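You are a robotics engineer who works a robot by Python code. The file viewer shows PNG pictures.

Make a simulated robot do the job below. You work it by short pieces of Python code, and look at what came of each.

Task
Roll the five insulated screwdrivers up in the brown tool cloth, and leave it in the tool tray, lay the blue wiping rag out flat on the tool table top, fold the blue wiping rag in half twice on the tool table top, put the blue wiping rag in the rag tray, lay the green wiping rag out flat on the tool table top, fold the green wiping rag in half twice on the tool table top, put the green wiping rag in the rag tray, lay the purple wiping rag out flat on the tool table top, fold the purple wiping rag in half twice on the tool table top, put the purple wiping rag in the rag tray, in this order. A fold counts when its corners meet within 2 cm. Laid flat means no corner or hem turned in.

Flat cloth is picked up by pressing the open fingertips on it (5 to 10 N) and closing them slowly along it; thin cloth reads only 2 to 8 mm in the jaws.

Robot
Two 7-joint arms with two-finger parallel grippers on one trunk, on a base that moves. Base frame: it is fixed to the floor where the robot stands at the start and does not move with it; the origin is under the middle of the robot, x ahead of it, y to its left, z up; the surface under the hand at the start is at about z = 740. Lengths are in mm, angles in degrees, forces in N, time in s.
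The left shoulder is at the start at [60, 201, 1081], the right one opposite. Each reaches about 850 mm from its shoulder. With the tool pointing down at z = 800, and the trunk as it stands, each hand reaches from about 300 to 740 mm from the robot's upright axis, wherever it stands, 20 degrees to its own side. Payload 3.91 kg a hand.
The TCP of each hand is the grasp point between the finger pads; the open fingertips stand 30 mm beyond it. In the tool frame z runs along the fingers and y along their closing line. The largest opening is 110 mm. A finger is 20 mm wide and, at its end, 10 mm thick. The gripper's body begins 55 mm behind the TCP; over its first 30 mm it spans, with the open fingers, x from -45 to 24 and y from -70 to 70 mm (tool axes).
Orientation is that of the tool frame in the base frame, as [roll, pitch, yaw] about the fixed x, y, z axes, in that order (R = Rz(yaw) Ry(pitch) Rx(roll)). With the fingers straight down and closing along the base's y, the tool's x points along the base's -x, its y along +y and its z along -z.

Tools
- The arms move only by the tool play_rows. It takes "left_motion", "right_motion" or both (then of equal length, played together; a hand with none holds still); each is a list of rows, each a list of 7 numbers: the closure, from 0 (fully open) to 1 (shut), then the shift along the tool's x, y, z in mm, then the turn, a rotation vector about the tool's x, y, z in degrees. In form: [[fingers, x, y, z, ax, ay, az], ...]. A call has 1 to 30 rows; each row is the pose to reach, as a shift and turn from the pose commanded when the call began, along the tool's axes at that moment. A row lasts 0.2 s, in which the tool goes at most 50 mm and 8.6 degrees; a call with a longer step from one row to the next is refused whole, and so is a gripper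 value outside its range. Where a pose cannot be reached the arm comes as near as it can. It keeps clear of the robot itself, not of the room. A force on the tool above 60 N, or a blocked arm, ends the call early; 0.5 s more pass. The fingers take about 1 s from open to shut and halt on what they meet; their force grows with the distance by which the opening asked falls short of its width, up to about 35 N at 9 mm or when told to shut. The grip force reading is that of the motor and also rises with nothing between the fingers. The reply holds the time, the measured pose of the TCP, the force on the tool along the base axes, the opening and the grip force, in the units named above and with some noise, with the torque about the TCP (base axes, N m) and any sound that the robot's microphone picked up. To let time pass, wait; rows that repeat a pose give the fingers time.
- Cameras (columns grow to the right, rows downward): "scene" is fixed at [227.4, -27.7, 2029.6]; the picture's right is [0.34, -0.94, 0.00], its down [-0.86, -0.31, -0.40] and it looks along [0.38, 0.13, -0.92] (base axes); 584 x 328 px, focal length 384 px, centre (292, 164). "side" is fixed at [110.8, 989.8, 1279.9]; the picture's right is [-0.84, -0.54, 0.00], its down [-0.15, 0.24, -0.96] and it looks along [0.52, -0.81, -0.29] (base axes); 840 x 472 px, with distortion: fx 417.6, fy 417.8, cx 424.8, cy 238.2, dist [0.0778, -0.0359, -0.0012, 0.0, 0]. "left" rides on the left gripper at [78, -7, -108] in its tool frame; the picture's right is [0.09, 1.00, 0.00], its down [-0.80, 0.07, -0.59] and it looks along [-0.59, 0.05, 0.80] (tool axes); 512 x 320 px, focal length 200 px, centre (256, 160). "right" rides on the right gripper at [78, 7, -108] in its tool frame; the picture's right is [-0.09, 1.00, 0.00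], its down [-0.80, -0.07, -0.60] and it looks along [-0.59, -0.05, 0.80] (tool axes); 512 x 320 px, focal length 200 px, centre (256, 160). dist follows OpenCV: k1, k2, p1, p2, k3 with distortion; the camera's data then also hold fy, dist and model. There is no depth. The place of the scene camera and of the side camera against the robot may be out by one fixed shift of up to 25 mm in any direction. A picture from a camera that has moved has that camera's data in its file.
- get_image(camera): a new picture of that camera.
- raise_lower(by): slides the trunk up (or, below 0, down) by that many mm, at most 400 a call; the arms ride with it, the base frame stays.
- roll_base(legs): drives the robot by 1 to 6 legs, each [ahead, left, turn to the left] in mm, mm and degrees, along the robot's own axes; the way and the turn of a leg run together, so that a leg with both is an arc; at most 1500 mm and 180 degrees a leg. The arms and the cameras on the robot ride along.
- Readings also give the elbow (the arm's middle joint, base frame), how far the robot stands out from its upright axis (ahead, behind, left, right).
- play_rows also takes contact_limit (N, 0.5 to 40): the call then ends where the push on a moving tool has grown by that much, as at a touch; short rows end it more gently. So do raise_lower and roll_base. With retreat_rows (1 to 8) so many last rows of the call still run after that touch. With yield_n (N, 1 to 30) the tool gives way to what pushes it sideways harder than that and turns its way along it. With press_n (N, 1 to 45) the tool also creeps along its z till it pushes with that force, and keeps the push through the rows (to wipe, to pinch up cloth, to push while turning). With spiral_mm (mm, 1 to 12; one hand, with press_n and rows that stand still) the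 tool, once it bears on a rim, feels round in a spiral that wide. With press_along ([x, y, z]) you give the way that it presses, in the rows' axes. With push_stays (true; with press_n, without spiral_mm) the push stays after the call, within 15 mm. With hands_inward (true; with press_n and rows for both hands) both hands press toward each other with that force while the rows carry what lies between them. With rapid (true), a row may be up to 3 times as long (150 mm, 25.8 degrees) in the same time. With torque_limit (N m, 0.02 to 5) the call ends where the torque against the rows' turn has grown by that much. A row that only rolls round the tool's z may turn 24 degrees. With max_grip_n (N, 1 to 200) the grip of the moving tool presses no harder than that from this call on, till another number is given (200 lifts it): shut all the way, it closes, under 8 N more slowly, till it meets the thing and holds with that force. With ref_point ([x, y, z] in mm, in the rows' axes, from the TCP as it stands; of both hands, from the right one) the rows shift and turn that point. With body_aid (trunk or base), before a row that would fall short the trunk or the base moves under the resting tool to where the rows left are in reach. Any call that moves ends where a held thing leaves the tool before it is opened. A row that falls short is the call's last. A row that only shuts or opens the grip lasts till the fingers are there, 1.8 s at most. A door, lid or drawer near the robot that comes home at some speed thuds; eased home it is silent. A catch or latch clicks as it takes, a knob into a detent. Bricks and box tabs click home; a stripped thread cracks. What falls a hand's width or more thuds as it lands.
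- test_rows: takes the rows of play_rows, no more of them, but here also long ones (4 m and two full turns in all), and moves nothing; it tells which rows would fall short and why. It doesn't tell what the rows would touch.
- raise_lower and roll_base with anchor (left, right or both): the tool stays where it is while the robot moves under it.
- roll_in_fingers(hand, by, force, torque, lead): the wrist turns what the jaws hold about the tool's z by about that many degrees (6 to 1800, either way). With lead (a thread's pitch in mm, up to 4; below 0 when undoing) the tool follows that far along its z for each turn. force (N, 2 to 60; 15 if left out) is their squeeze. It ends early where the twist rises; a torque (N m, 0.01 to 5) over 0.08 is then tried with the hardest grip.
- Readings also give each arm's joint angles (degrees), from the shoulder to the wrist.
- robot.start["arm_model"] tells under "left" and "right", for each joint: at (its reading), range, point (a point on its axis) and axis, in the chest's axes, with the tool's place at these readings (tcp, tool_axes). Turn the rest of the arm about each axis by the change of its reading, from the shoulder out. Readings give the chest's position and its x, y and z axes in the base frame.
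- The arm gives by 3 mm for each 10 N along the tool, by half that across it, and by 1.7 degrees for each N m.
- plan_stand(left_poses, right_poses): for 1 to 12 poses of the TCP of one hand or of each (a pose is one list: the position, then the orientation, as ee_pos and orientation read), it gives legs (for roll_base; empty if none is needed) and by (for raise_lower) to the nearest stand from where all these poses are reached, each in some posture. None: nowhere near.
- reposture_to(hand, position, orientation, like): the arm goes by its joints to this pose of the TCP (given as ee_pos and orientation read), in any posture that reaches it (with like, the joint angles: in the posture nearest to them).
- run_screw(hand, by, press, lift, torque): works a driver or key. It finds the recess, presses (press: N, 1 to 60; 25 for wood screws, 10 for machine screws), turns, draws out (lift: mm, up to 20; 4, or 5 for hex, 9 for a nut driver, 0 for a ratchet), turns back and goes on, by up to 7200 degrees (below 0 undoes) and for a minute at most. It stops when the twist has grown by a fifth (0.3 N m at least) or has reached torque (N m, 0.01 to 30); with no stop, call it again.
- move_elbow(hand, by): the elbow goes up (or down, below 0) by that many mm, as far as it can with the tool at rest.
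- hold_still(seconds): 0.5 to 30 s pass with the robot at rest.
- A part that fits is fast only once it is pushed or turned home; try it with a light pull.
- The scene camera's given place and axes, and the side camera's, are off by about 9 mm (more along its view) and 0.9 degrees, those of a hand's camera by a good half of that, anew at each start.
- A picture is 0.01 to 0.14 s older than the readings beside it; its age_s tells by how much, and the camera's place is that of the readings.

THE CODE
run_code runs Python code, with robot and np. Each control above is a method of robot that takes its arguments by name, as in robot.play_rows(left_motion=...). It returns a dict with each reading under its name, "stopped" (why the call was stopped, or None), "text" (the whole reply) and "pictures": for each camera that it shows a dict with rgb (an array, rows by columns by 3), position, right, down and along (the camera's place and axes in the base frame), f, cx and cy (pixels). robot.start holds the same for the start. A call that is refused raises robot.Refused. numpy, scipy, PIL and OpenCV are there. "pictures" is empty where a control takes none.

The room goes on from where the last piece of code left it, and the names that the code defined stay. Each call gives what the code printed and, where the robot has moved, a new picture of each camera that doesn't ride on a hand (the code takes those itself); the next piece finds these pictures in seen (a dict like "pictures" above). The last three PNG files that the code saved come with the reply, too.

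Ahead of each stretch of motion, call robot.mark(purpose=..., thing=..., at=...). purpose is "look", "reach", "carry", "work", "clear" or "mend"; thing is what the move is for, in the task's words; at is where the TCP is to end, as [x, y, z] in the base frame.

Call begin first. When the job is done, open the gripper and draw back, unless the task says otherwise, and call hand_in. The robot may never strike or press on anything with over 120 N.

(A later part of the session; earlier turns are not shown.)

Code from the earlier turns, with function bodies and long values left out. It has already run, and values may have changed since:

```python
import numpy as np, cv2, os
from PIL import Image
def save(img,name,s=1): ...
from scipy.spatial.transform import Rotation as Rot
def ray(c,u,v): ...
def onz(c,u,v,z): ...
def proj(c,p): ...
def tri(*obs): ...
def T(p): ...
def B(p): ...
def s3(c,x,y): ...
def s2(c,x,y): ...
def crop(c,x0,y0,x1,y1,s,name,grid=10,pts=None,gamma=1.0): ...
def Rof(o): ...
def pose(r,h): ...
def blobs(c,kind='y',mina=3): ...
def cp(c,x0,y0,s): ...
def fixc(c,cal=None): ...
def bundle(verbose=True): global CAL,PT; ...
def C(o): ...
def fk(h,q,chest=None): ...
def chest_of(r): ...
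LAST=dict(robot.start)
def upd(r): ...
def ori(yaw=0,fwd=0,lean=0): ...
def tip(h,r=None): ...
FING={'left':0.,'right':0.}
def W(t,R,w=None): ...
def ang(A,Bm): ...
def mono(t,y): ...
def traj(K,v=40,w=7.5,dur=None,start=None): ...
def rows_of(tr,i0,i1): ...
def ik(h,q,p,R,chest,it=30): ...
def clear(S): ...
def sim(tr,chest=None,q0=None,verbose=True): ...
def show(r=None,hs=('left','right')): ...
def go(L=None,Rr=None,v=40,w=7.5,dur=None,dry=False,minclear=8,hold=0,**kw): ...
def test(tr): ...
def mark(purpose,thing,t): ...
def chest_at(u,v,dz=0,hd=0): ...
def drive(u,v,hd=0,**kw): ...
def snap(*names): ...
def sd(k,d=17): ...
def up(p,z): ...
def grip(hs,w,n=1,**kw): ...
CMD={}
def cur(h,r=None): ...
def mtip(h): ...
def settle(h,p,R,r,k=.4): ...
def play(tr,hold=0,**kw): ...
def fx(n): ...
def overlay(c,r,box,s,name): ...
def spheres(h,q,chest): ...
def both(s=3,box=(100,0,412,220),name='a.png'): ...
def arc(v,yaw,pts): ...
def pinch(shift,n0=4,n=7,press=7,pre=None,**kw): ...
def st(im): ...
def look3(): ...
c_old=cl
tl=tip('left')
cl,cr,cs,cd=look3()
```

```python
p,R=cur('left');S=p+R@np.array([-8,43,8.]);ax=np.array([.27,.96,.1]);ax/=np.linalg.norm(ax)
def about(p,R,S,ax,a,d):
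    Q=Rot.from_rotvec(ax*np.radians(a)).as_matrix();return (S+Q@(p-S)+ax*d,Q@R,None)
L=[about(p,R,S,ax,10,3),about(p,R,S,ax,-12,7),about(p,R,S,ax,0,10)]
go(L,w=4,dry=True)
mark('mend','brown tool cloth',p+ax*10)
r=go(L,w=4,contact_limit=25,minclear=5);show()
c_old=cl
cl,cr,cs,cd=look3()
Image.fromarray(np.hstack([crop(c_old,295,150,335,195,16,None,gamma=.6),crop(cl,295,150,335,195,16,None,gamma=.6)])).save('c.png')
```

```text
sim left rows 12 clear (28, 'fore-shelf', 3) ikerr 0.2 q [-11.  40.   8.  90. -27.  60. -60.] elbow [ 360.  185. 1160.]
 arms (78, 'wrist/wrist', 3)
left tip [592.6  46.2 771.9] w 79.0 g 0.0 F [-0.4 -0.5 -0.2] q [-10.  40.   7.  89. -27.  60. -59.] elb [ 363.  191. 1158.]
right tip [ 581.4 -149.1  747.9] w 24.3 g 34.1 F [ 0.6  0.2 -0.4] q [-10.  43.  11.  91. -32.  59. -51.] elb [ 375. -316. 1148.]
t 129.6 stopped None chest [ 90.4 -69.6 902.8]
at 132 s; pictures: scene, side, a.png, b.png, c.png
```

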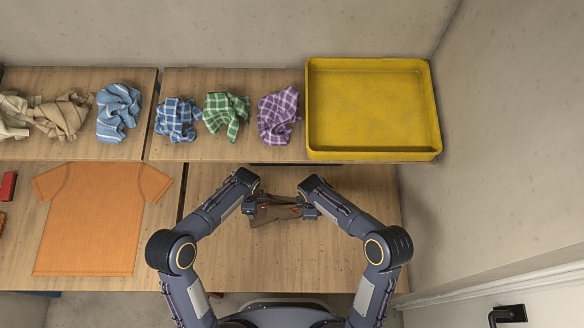

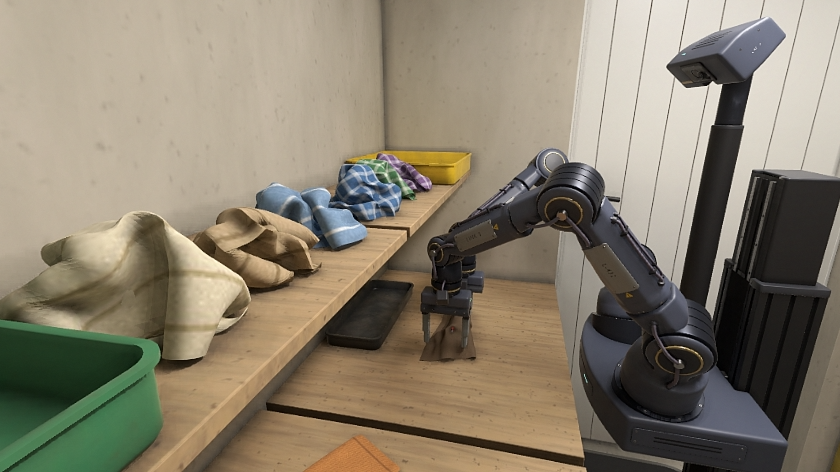

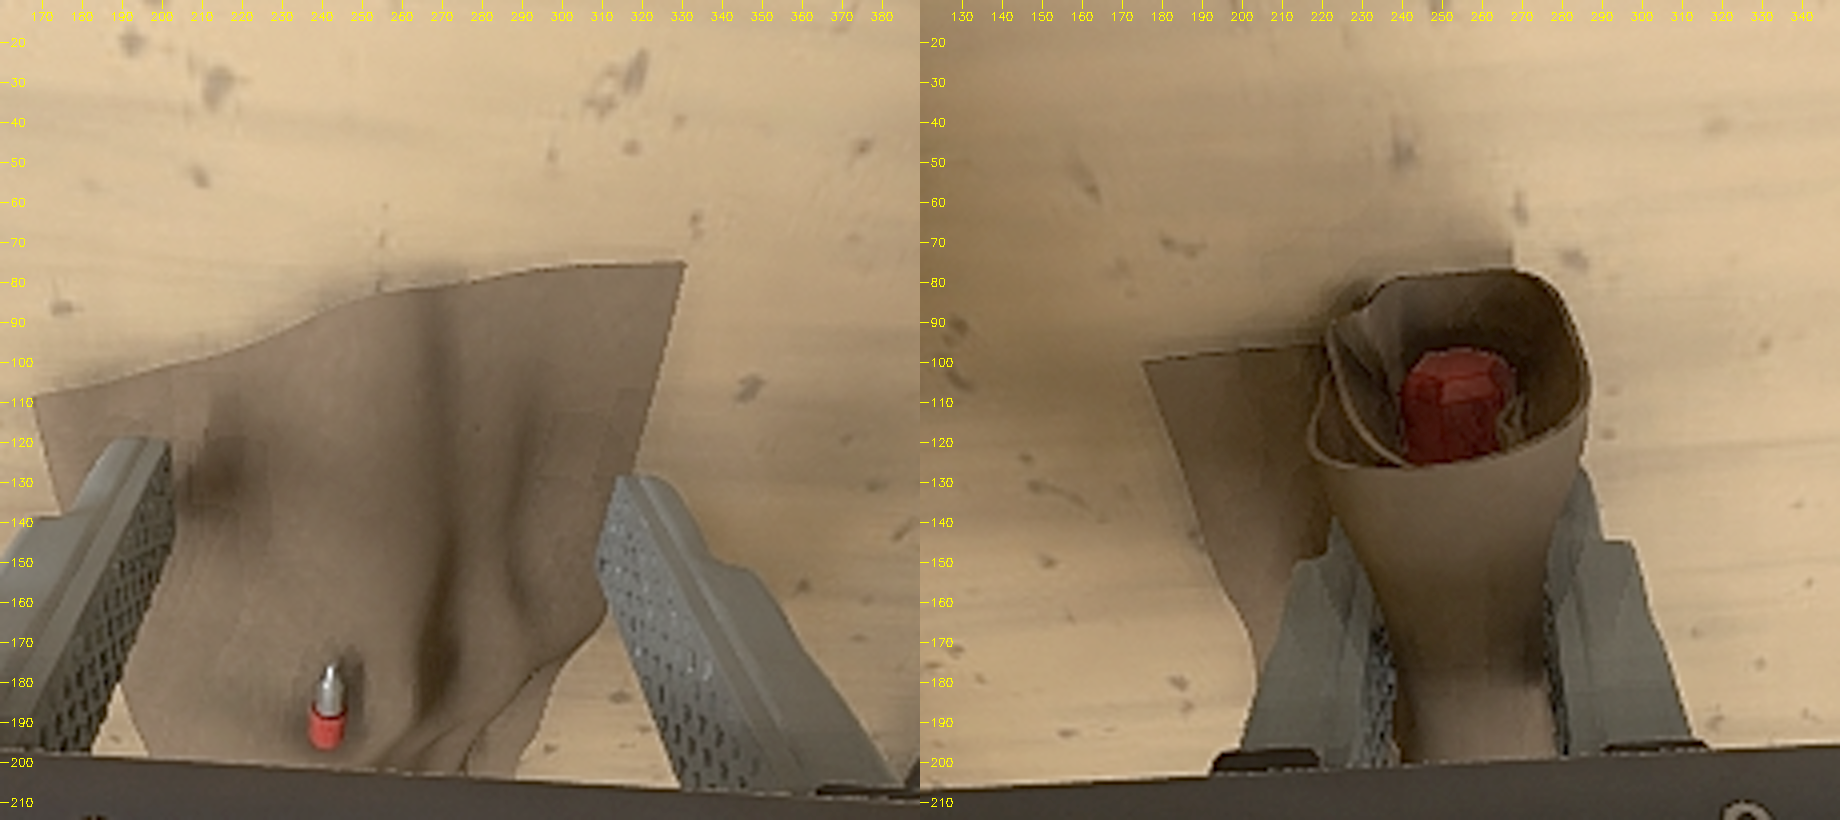

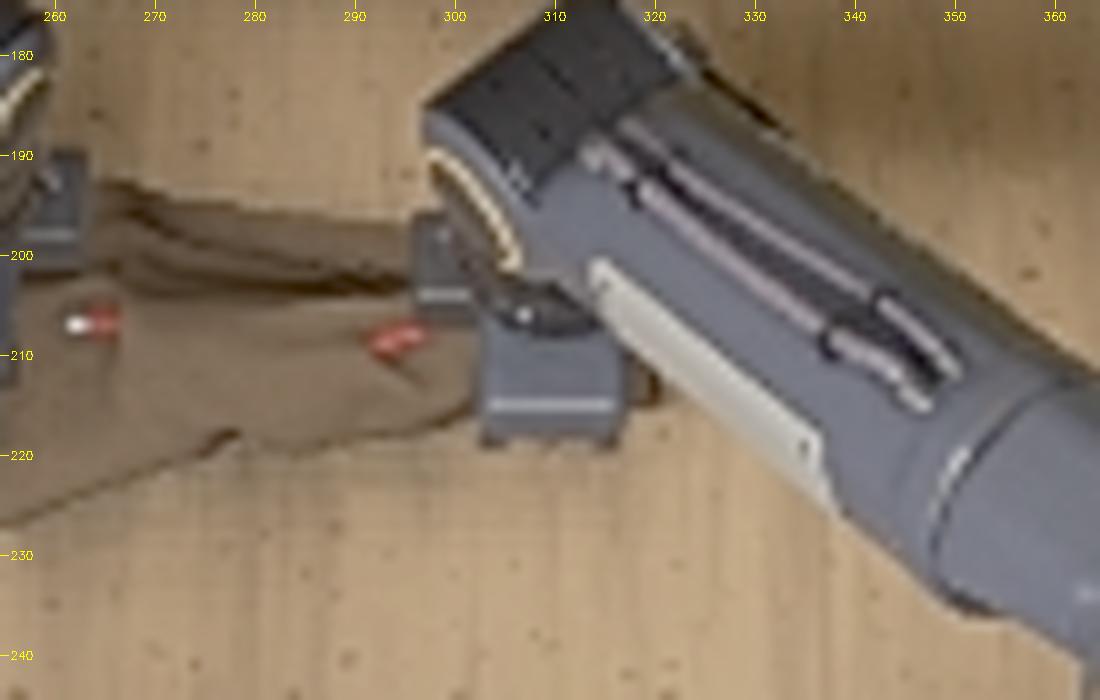

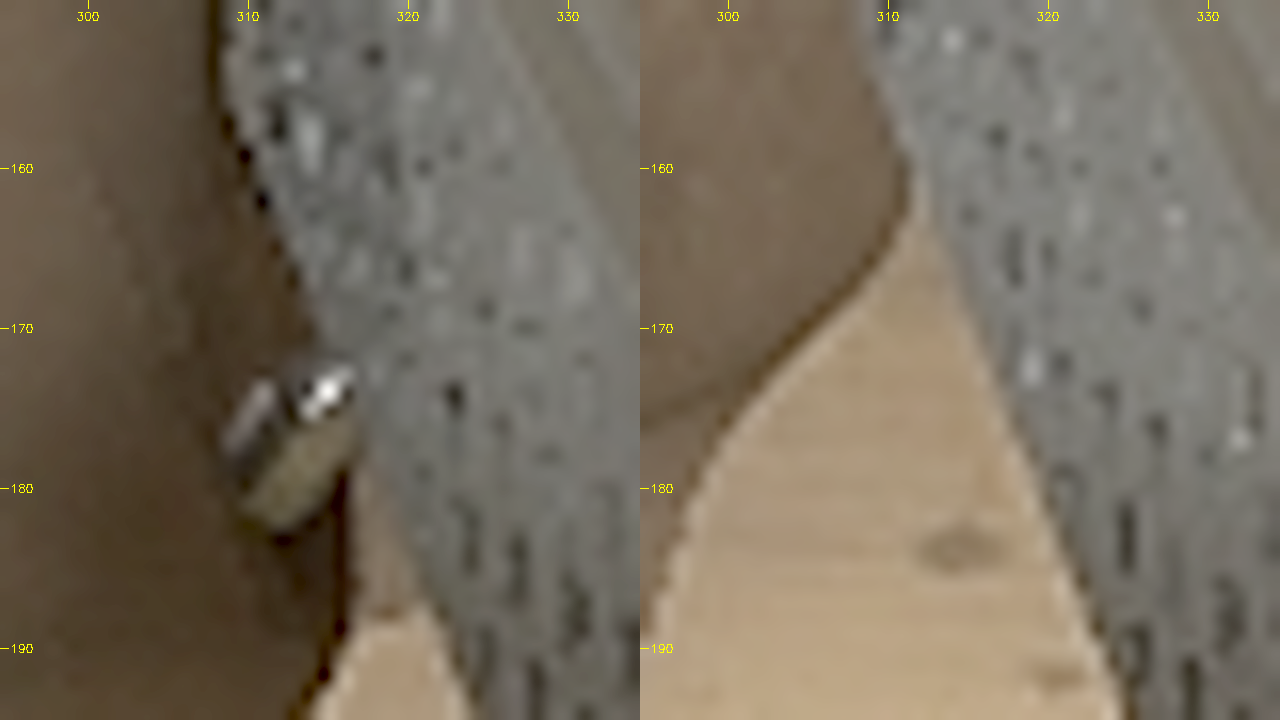

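```python
for h in('left','right'): CMD[h]=cur(h,LAST)
mark('mend','brown tool cloth',[560,-215,850])
rows=[[float(1-w/110),0,0,0,0,0,0] for w in (16,22,26,31,37,45,55,65,72,72)]
r=upd(robot.play_rows(right_motion=rows));FING['right']=rows[-1][0]
L=[W([590,58,790],ori(-90,0),79),W([560,90,830],ori(-90,0),60)]
Rr=[W([582,-165,785],ori(90,0),72),W([545,-225,830],ori(90,0),60)]
r=go(L,Rr,v=[12,25],minclear=5);show()
def look4(box=(225,170,365,250),sbox=(390,280,520,380)):
    cl,cr,cs,cd=snap('left','right','scene','side')
    a=crop(cl,100,40,412,215,3,None,grid=20,gamma=.7);b=crop(cr,100,40,412,215,3,None,grid=20,gamma=.7)
    Image.fromarray(np.hstack([a,b])).save('a.png')
    crop(cs,*box,int(1400/(box[2]-box[0])),'b.png',gamma=.7)
    crop(cd,*sbox,int(1300/(sbox[2]-sbox[0])),'c.png',gamma=.6)
    return cl,cr,cs,cd
cl,cr,cs,cd=look4()
```

```text
left tip [558.8  89.5 829.9] w 60.3 g 0.1 F [-0.8  0.8  0.8] q [ -8.  28.   8.  94. -25.  66. -64.] elb [ 301.  218. 1189.]
right tip [ 543.1 -224.5  829.9] w 60.3 g 0.0 F [ 0.2 -0.3  0.8] q [ -4.  25.  13.  99. -27.  65. -61.] elb [ 292. -368. 1194.]
t 137.2 stopped None chest [ 90.2 -69.6 902.8]
at 137 s; pictures: scene, side, a.png, b.png, c.png
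```

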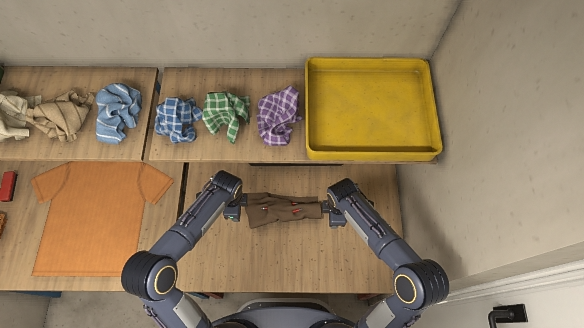

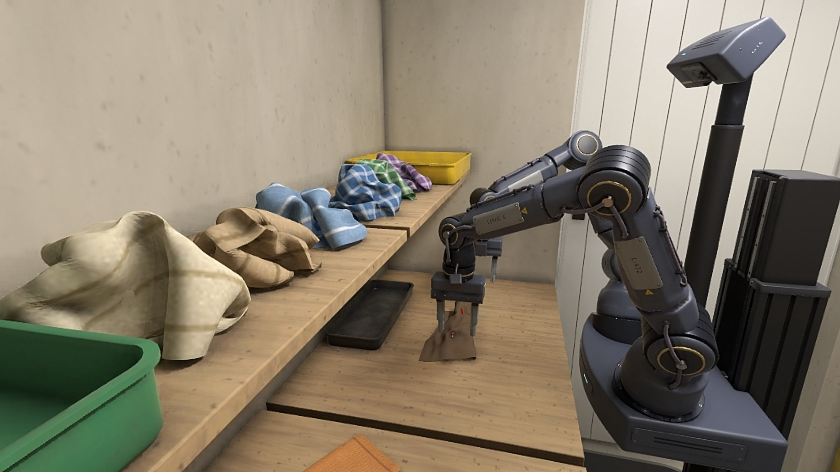

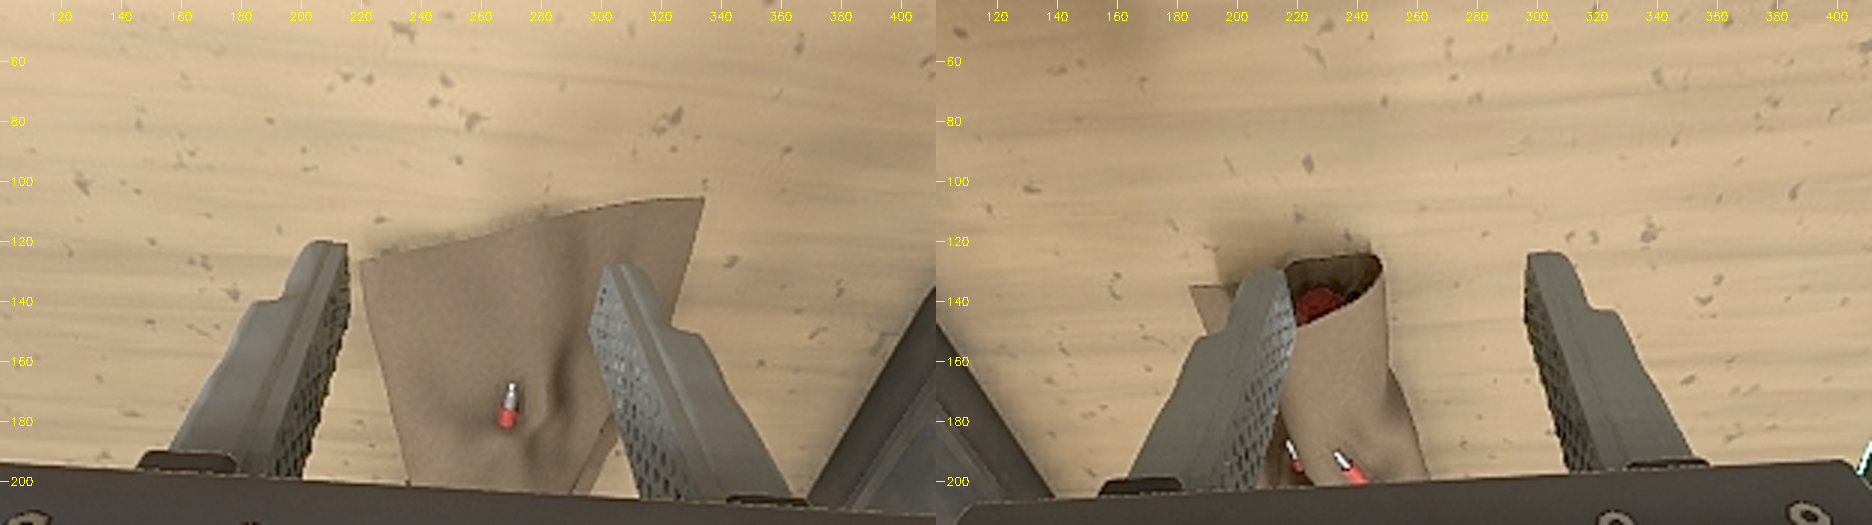

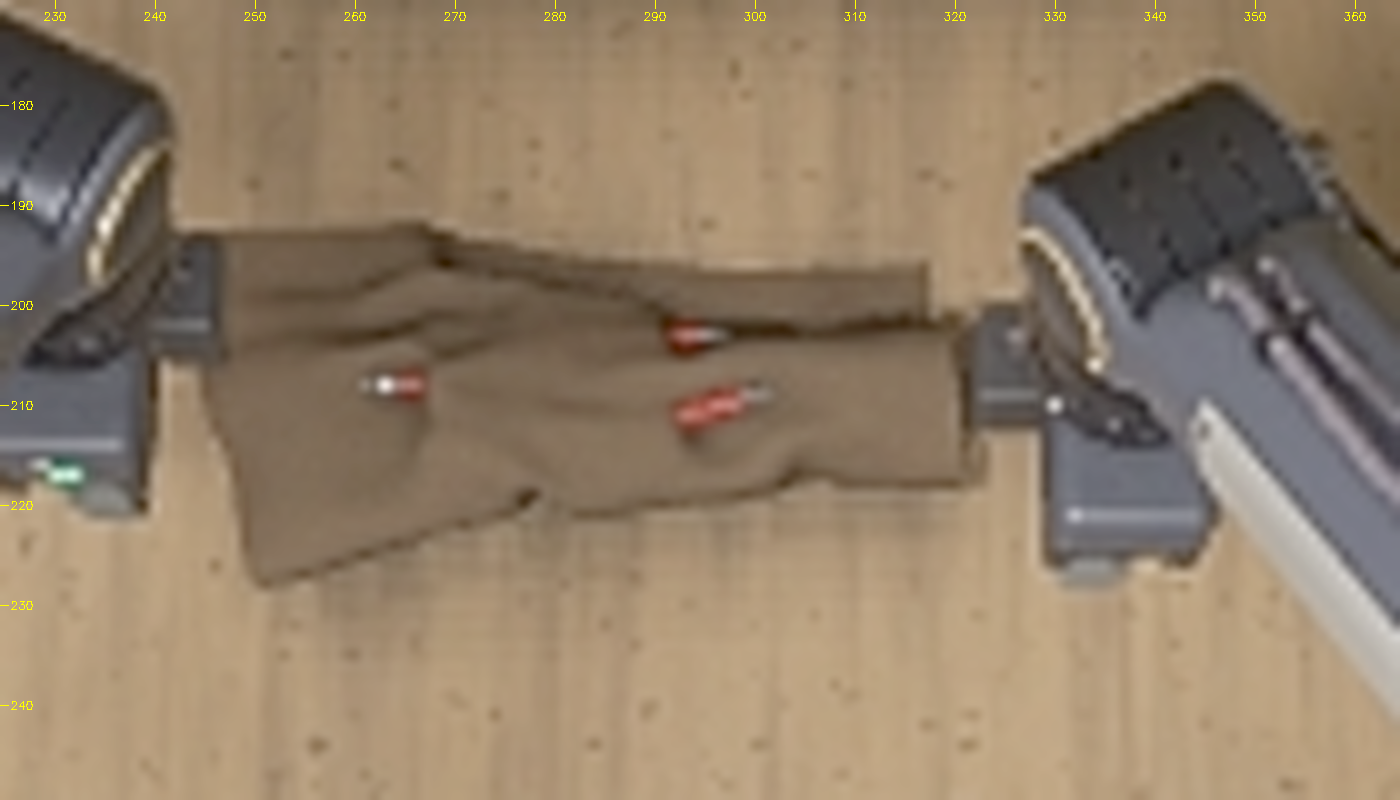

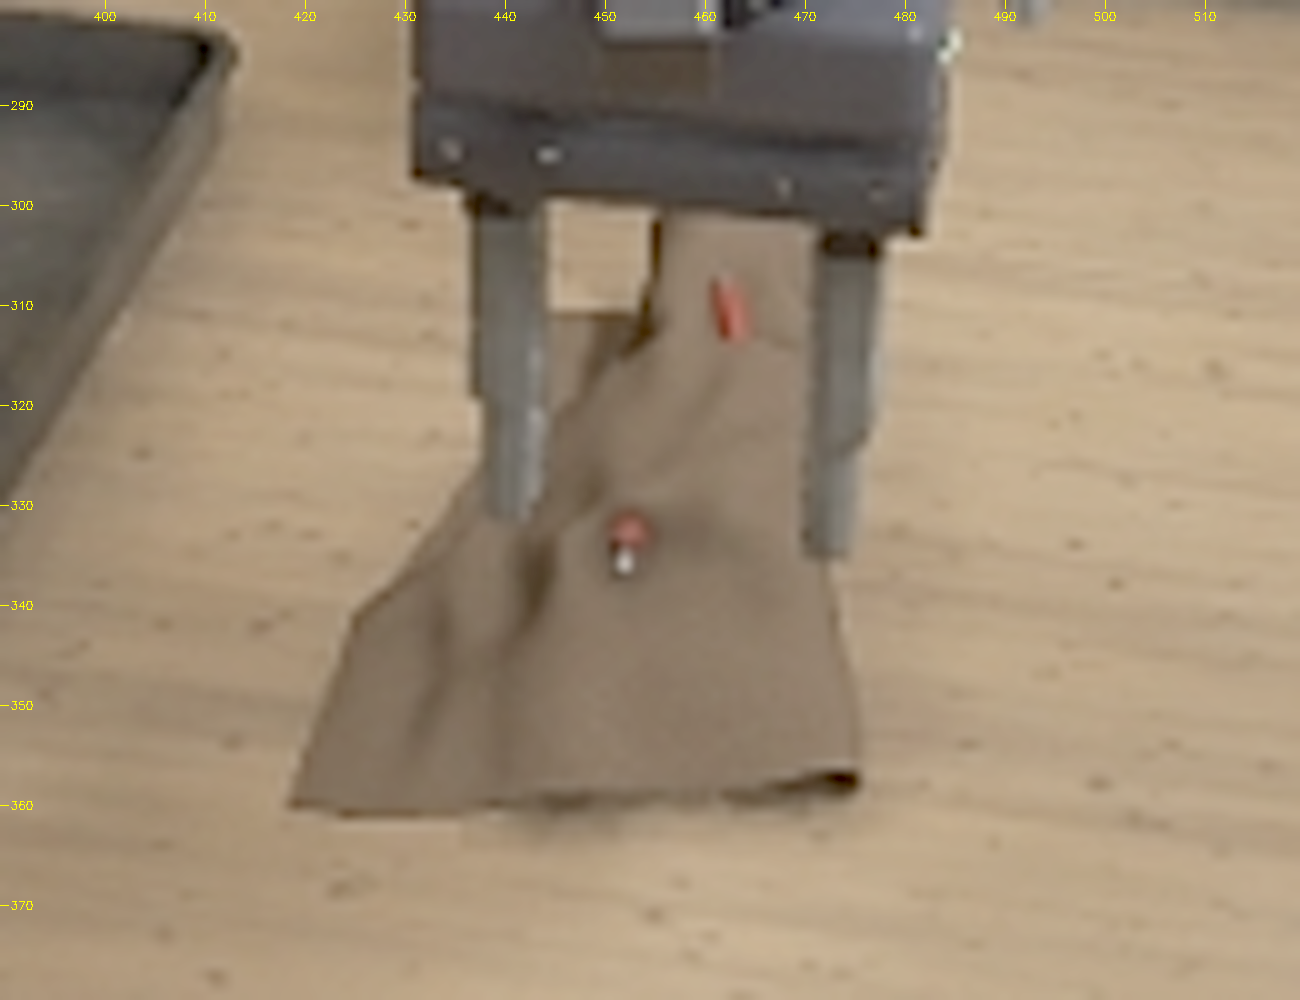

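```python
print([T(onz(cl,x,y,742)) for x,y in[(334,105.5),(322,150),(304,180),(220,127)]])
print([T(onz(cs,x,y,742)) for x,y in[(247,193),(266,192),(290,196),(305,196.3),(317.3,195.6),(317,201)]],[T(onz(cs,x,202.5,760)) for x in(305,317)])
print([T(onz(cr,x,y,742)) for x,y in[(184.5,134.5),(190,150)]],[T(onz(cd,x,y,742)) for x,y in[(418.3,360),(425,341)]])
for a,b in[((261,208),(452,336.5)),((302,208.8),(461.3,307))]:
    p,e=tri((cs,*a),(cd,*b));print(T(p),e)
```

```text
[array([647.1,  88.9, 742. ]), array([650.6,  29.6, 742. ]), array([639.5, -23.5, 742. ]), array([520.2,  51.1, 742. ])]
[array([645.4,  70.4, 742. ]), array([649.8,   2.8, 742. ]), array([635.7, -83.1, 742. ]), array([ 635.2, -136.4,  742. ]), array([ 638.2, -180.2,  742. ]), array([ 618.1, -178.8,  742. ])] [array([ 606.5, -135.7,  760. ]), array([ 606.9, -177.5,  760. ])]
[array([ 637.1, -188.3,  742. ]), array([ 636.7, -164.5,  742. ])] [array([645.9,  86.4, 742. ]), array([650.2,   0.6, 742. ])]
[580.3  15.6 772.8] [0.8, 0.8]
[ 577.2 -124.6  784.9] [1.0, 1.0]
at 137 s; pictures: none, as the robot has not moved
```

```python
hl=np.array([636,66,746.]);hr=np.array([627,-162,746.])
L=[W([600,75,805],ori(-35),40),W(up(hl,28),ori(0),32),W(hl,ori(0),32)]
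Rr=[W([590,-205,815],ori(35),40),W(up(hr,45),ori(0),32),W(hr,ori(0),32)]
go(L,Rr,v=[30,30,14],dry=True)
mark('mend','brown tool cloth',up(hl,30))
r=go(L,Rr,v=[30,30,14],minclear=5);show()
cl,cr=both()
```

```text
sim left rows 19 clear (7, 'wrist-shelf', 6) ikerr 0.2 q [-18.  47. -11.  80. -14.  58.  17.] elbow [ 382.  143. 1145.]
 sim right rows 19 clear (5, 'wrist-shelf', 9) ikerr 0.3 q [-18.  47.  -5.  81. -18.  59.  25.] elbow [ 386. -276. 1144.]
 arms (64, 'body/body', 18)
left tip [637.4  66.2 746.7] w 32.3 g 0.1 F [-0.4  0.8  0.9] q [-18.  46. -11.  80. -14.  58.  17.] elb [ 382.  144. 1147.]
right tip [ 626.5 -164.2  742.4] w 31.9 g 0.2 F [-0.5 -0.6  0. ] q [-18.  47.  -6.  82. -18.  58.  25.] elb [ 385. -278. 1146.]
t 141.9 stopped None chest [ 90.4 -69.6 902.8]
at 142 s; pictures: scene, side, a.png
```

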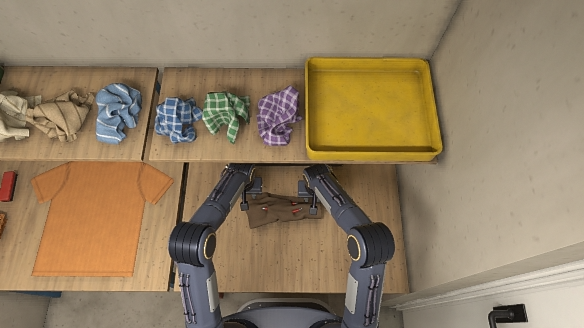

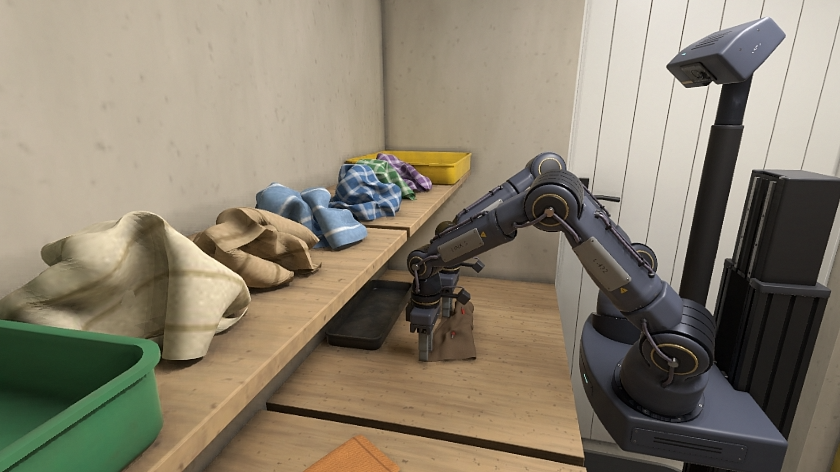

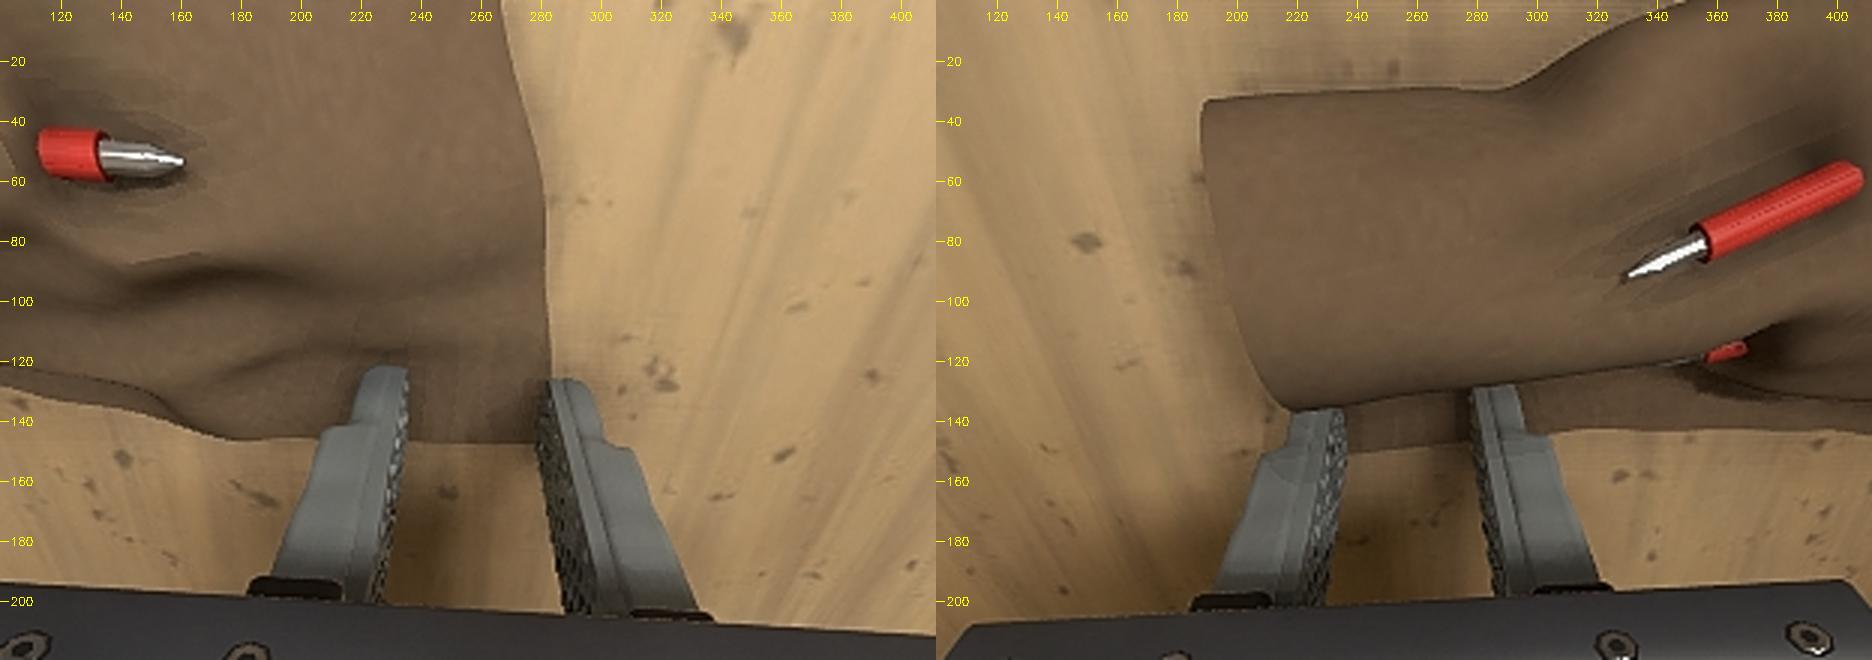

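```python
mark('mend','brown tool cloth',[636,50,770])
r=pinch({'left':[0,-12,0],'right':[0,12,0]},n0=5,n=6,pre={'left':[-1,-3,0],'right':[1,0,0]});show()
both(name='d.png')
if min(r['left_width'],r['right_width'])>1:
    tl,tr_=tip('left'),tip('right')
    L=[W(tl+[-5,-15,25],ori(0,5)),W(tl+[-35,-50,70],ori(0,22))]
    Rr=[W(tr_+[-3,-15,25],ori(0,5)),W(tr_+[-28,-50,70],ori(0,22))]
    go(L,Rr,v=10,dry=True)
    r=go(L,Rr,v=10,minclear=12);show()
    cl,cr,cs,cd=look4()
```

```text
left tip [635.5  51.8 741.3] w 2.3 g 35.0 F [0.  1.9 7.9] q [-19.  48. -11.  80. -14.  58.  19.] elb [ 383.  135. 1145.]
right tip [ 629.8 -153.   741.3] w 2.3 g 35.2 F [-0.2 -1.8  5.6] q [-19.  48.  -6.  80. -18.  58.  26.] elb [ 390. -267. 1142.]
t 144.6 stopped None chest [ 90.  -69.6 902.8]
 sim left rows 11 clear (38, 'fore-shelf', 3) ikerr 0.2 q [-40.  33. -20. 102. -27.  36.  40.] elbow [ 288.  121. 1209.]
 sim right rows 11 clear (39, 'fore-shelf', 4) ikerr 0.2 q [-27.  26. -14. 106. -32.  35.  36.] elbow [ 283. -310. 1210.]
 arms (41, 'body/body', 11)
left tip [599.7   3.9 808.9] w 2.3 g 35.4 F [ 1.1 -0.1 -0.2] q [-40.  33. -20. 103. -27.  36.  40.] elb [ 289.  118. 1208.]
right tip [ 601.  -202.1  808.3] w 2.3 g 35.3 F [ 0.4  0.7 -0.5] q [-27.  26. -14. 106. -32.  35.  36.] elb [ 284. -309. 1210.]
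t 147.8 stopped None chest [ 90.1 -69.7 902.8]
at 148 s; pictures: scene, side, a.png, b.png, c.png
```

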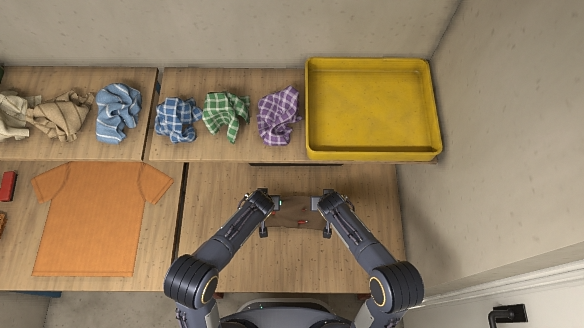

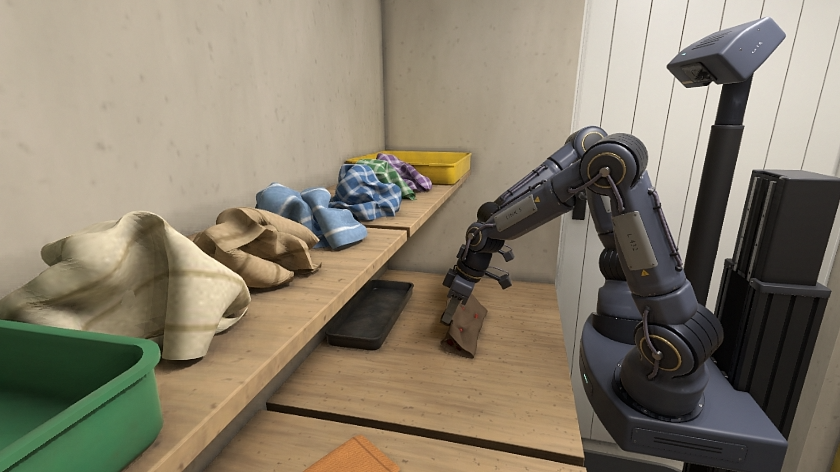

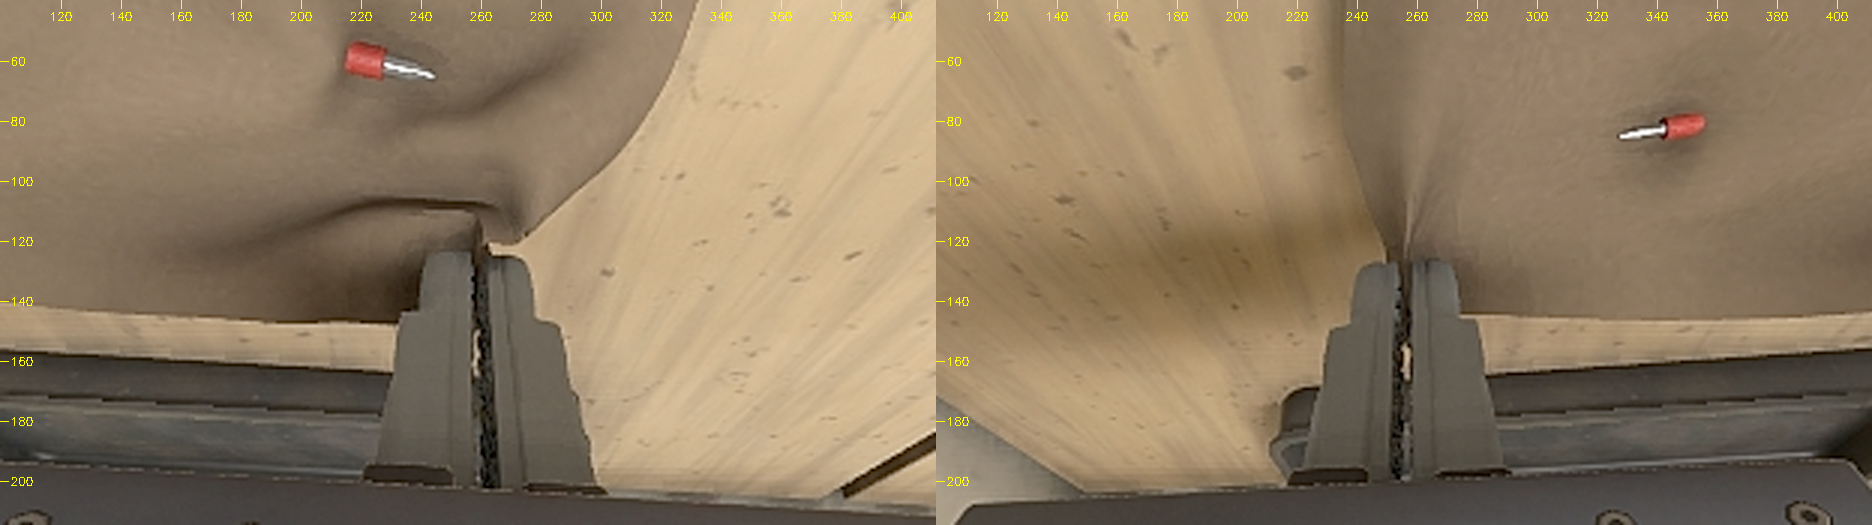

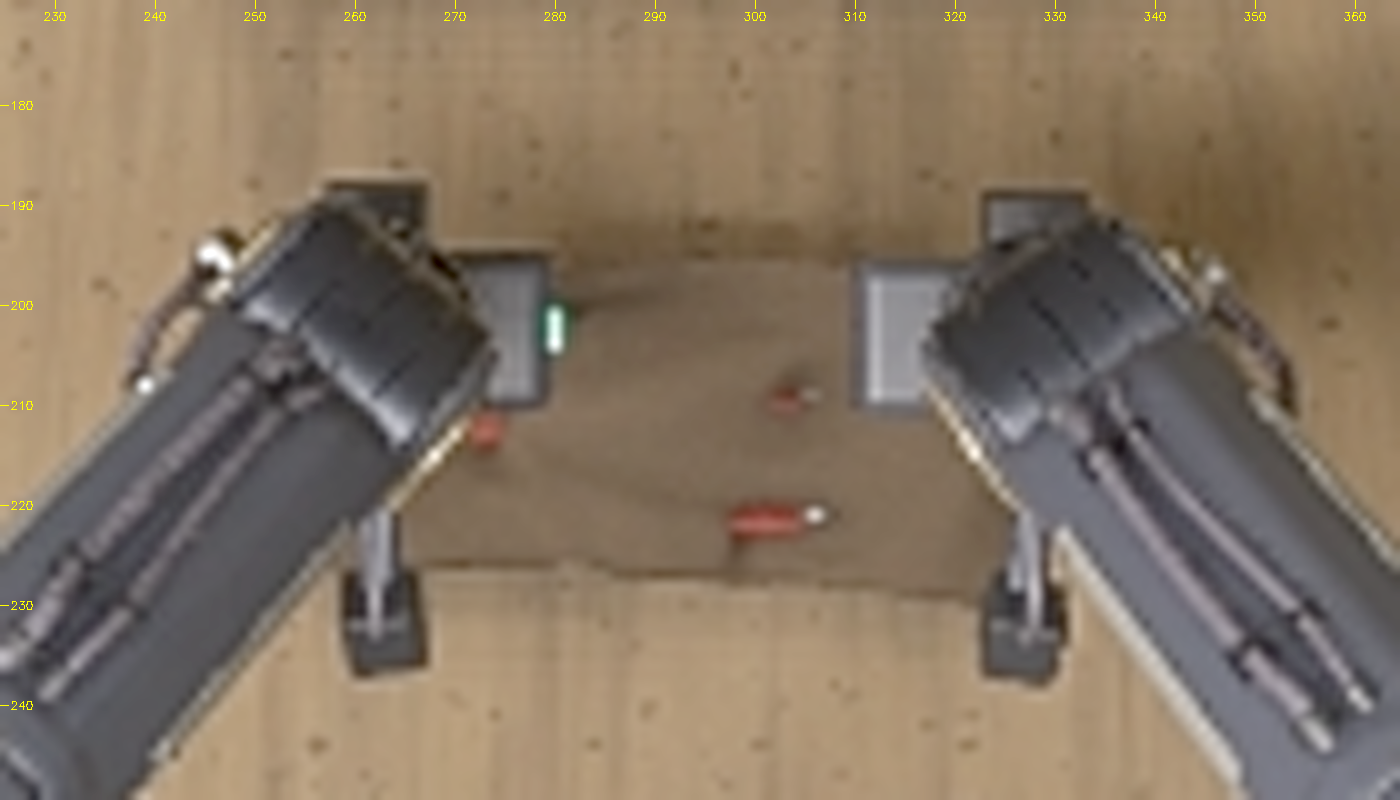

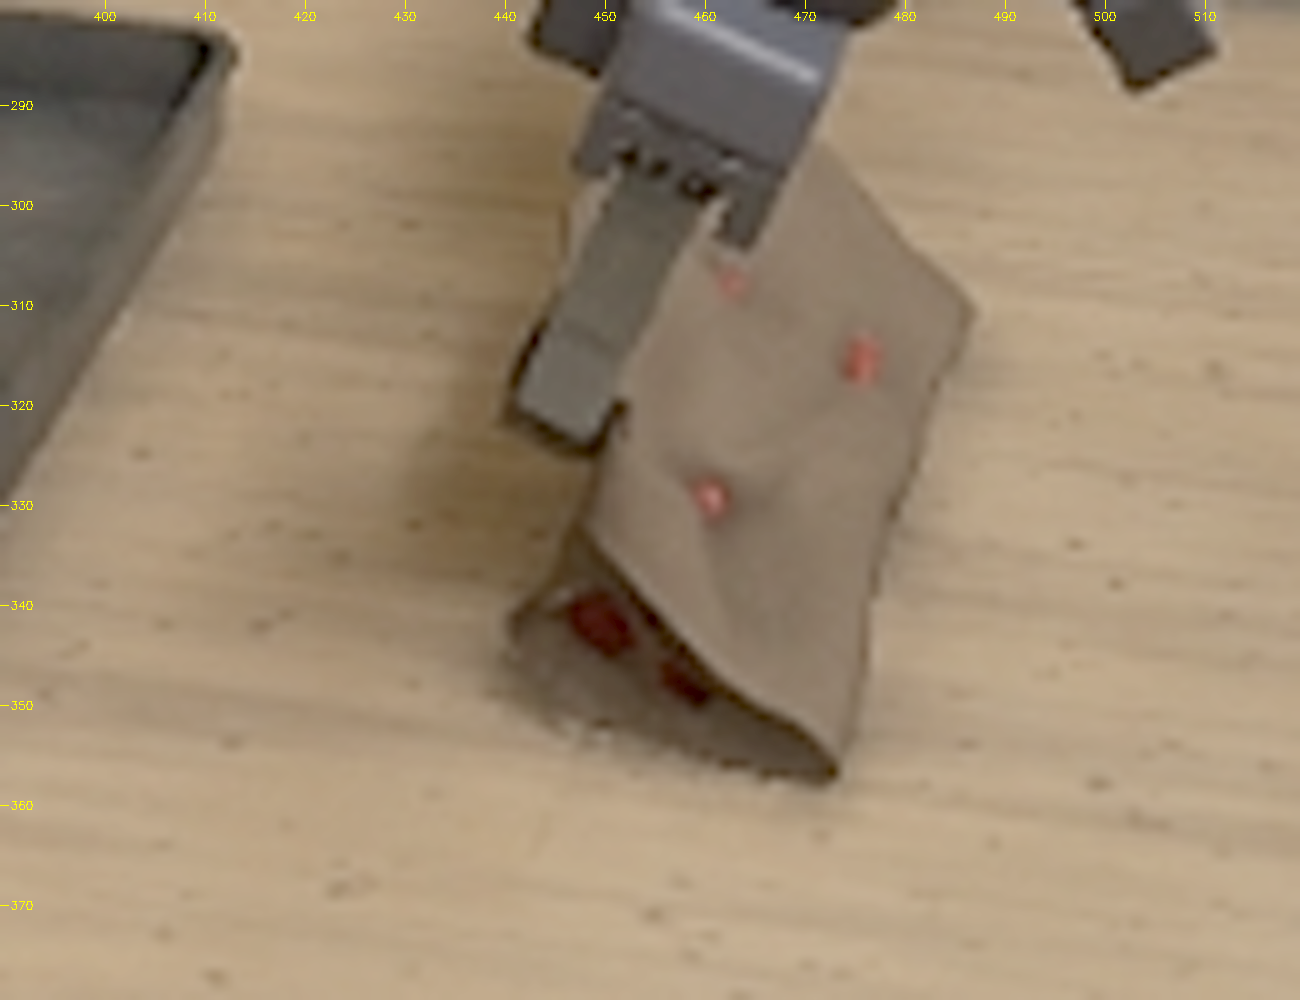

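```python
L=[W([555,3,850],ori(0,22)),W([480,3,870],ori(0,15)),W([425,3,845],ori(0,5))]
Rr=[W([555,-202,850],ori(0,22)),W([480,-202,870],ori(0,15)),W([425,-202,845],ori(0,5))]
go(L,Rr,v=14,dry=True)
mark('mend','brown tool cloth',[425,3,875])
r=go(L,Rr,v=14,minclear=12);show()
cl,cr,cs,cd=look4(box=(225,180,365,290),sbox=(420,280,560,380))
```

```text
sim left rows 15 clear (72, 'wrist-shelf', 0) ikerr 0.3 q [-51.  14. -17. 118. -18.  57.  44.] elbow [ 201.  183. 1232.]
 sim right rows 15 clear (71, 'wrist-shelf', 0) ikerr 0.3 q [-36.   6. -11. 122. -23.  58.  38.] elbow [ 182. -365. 1225.]
 arms (41, 'body/body', 0)
left tip [426.1   2.1 845. ] w 2.3 g 34.8 F [-0.2 -0.6 -0.2] q [-50.  14. -16. 117. -18.  58.  44.] elb [ 201.  186. 1233.]
right tip [ 422.8 -202.6  842.7] w 2.3 g 34.5 F [-0.3  0.   0.1] q [-35.   6. -10. 122. -23.  58.  38.] elb [ 181. -366. 1224.]
t 151.4 stopped None chest [ 90.5 -69.3 901.9]
at 152 s; pictures: scene, side, a.png, b.png, c.png
```

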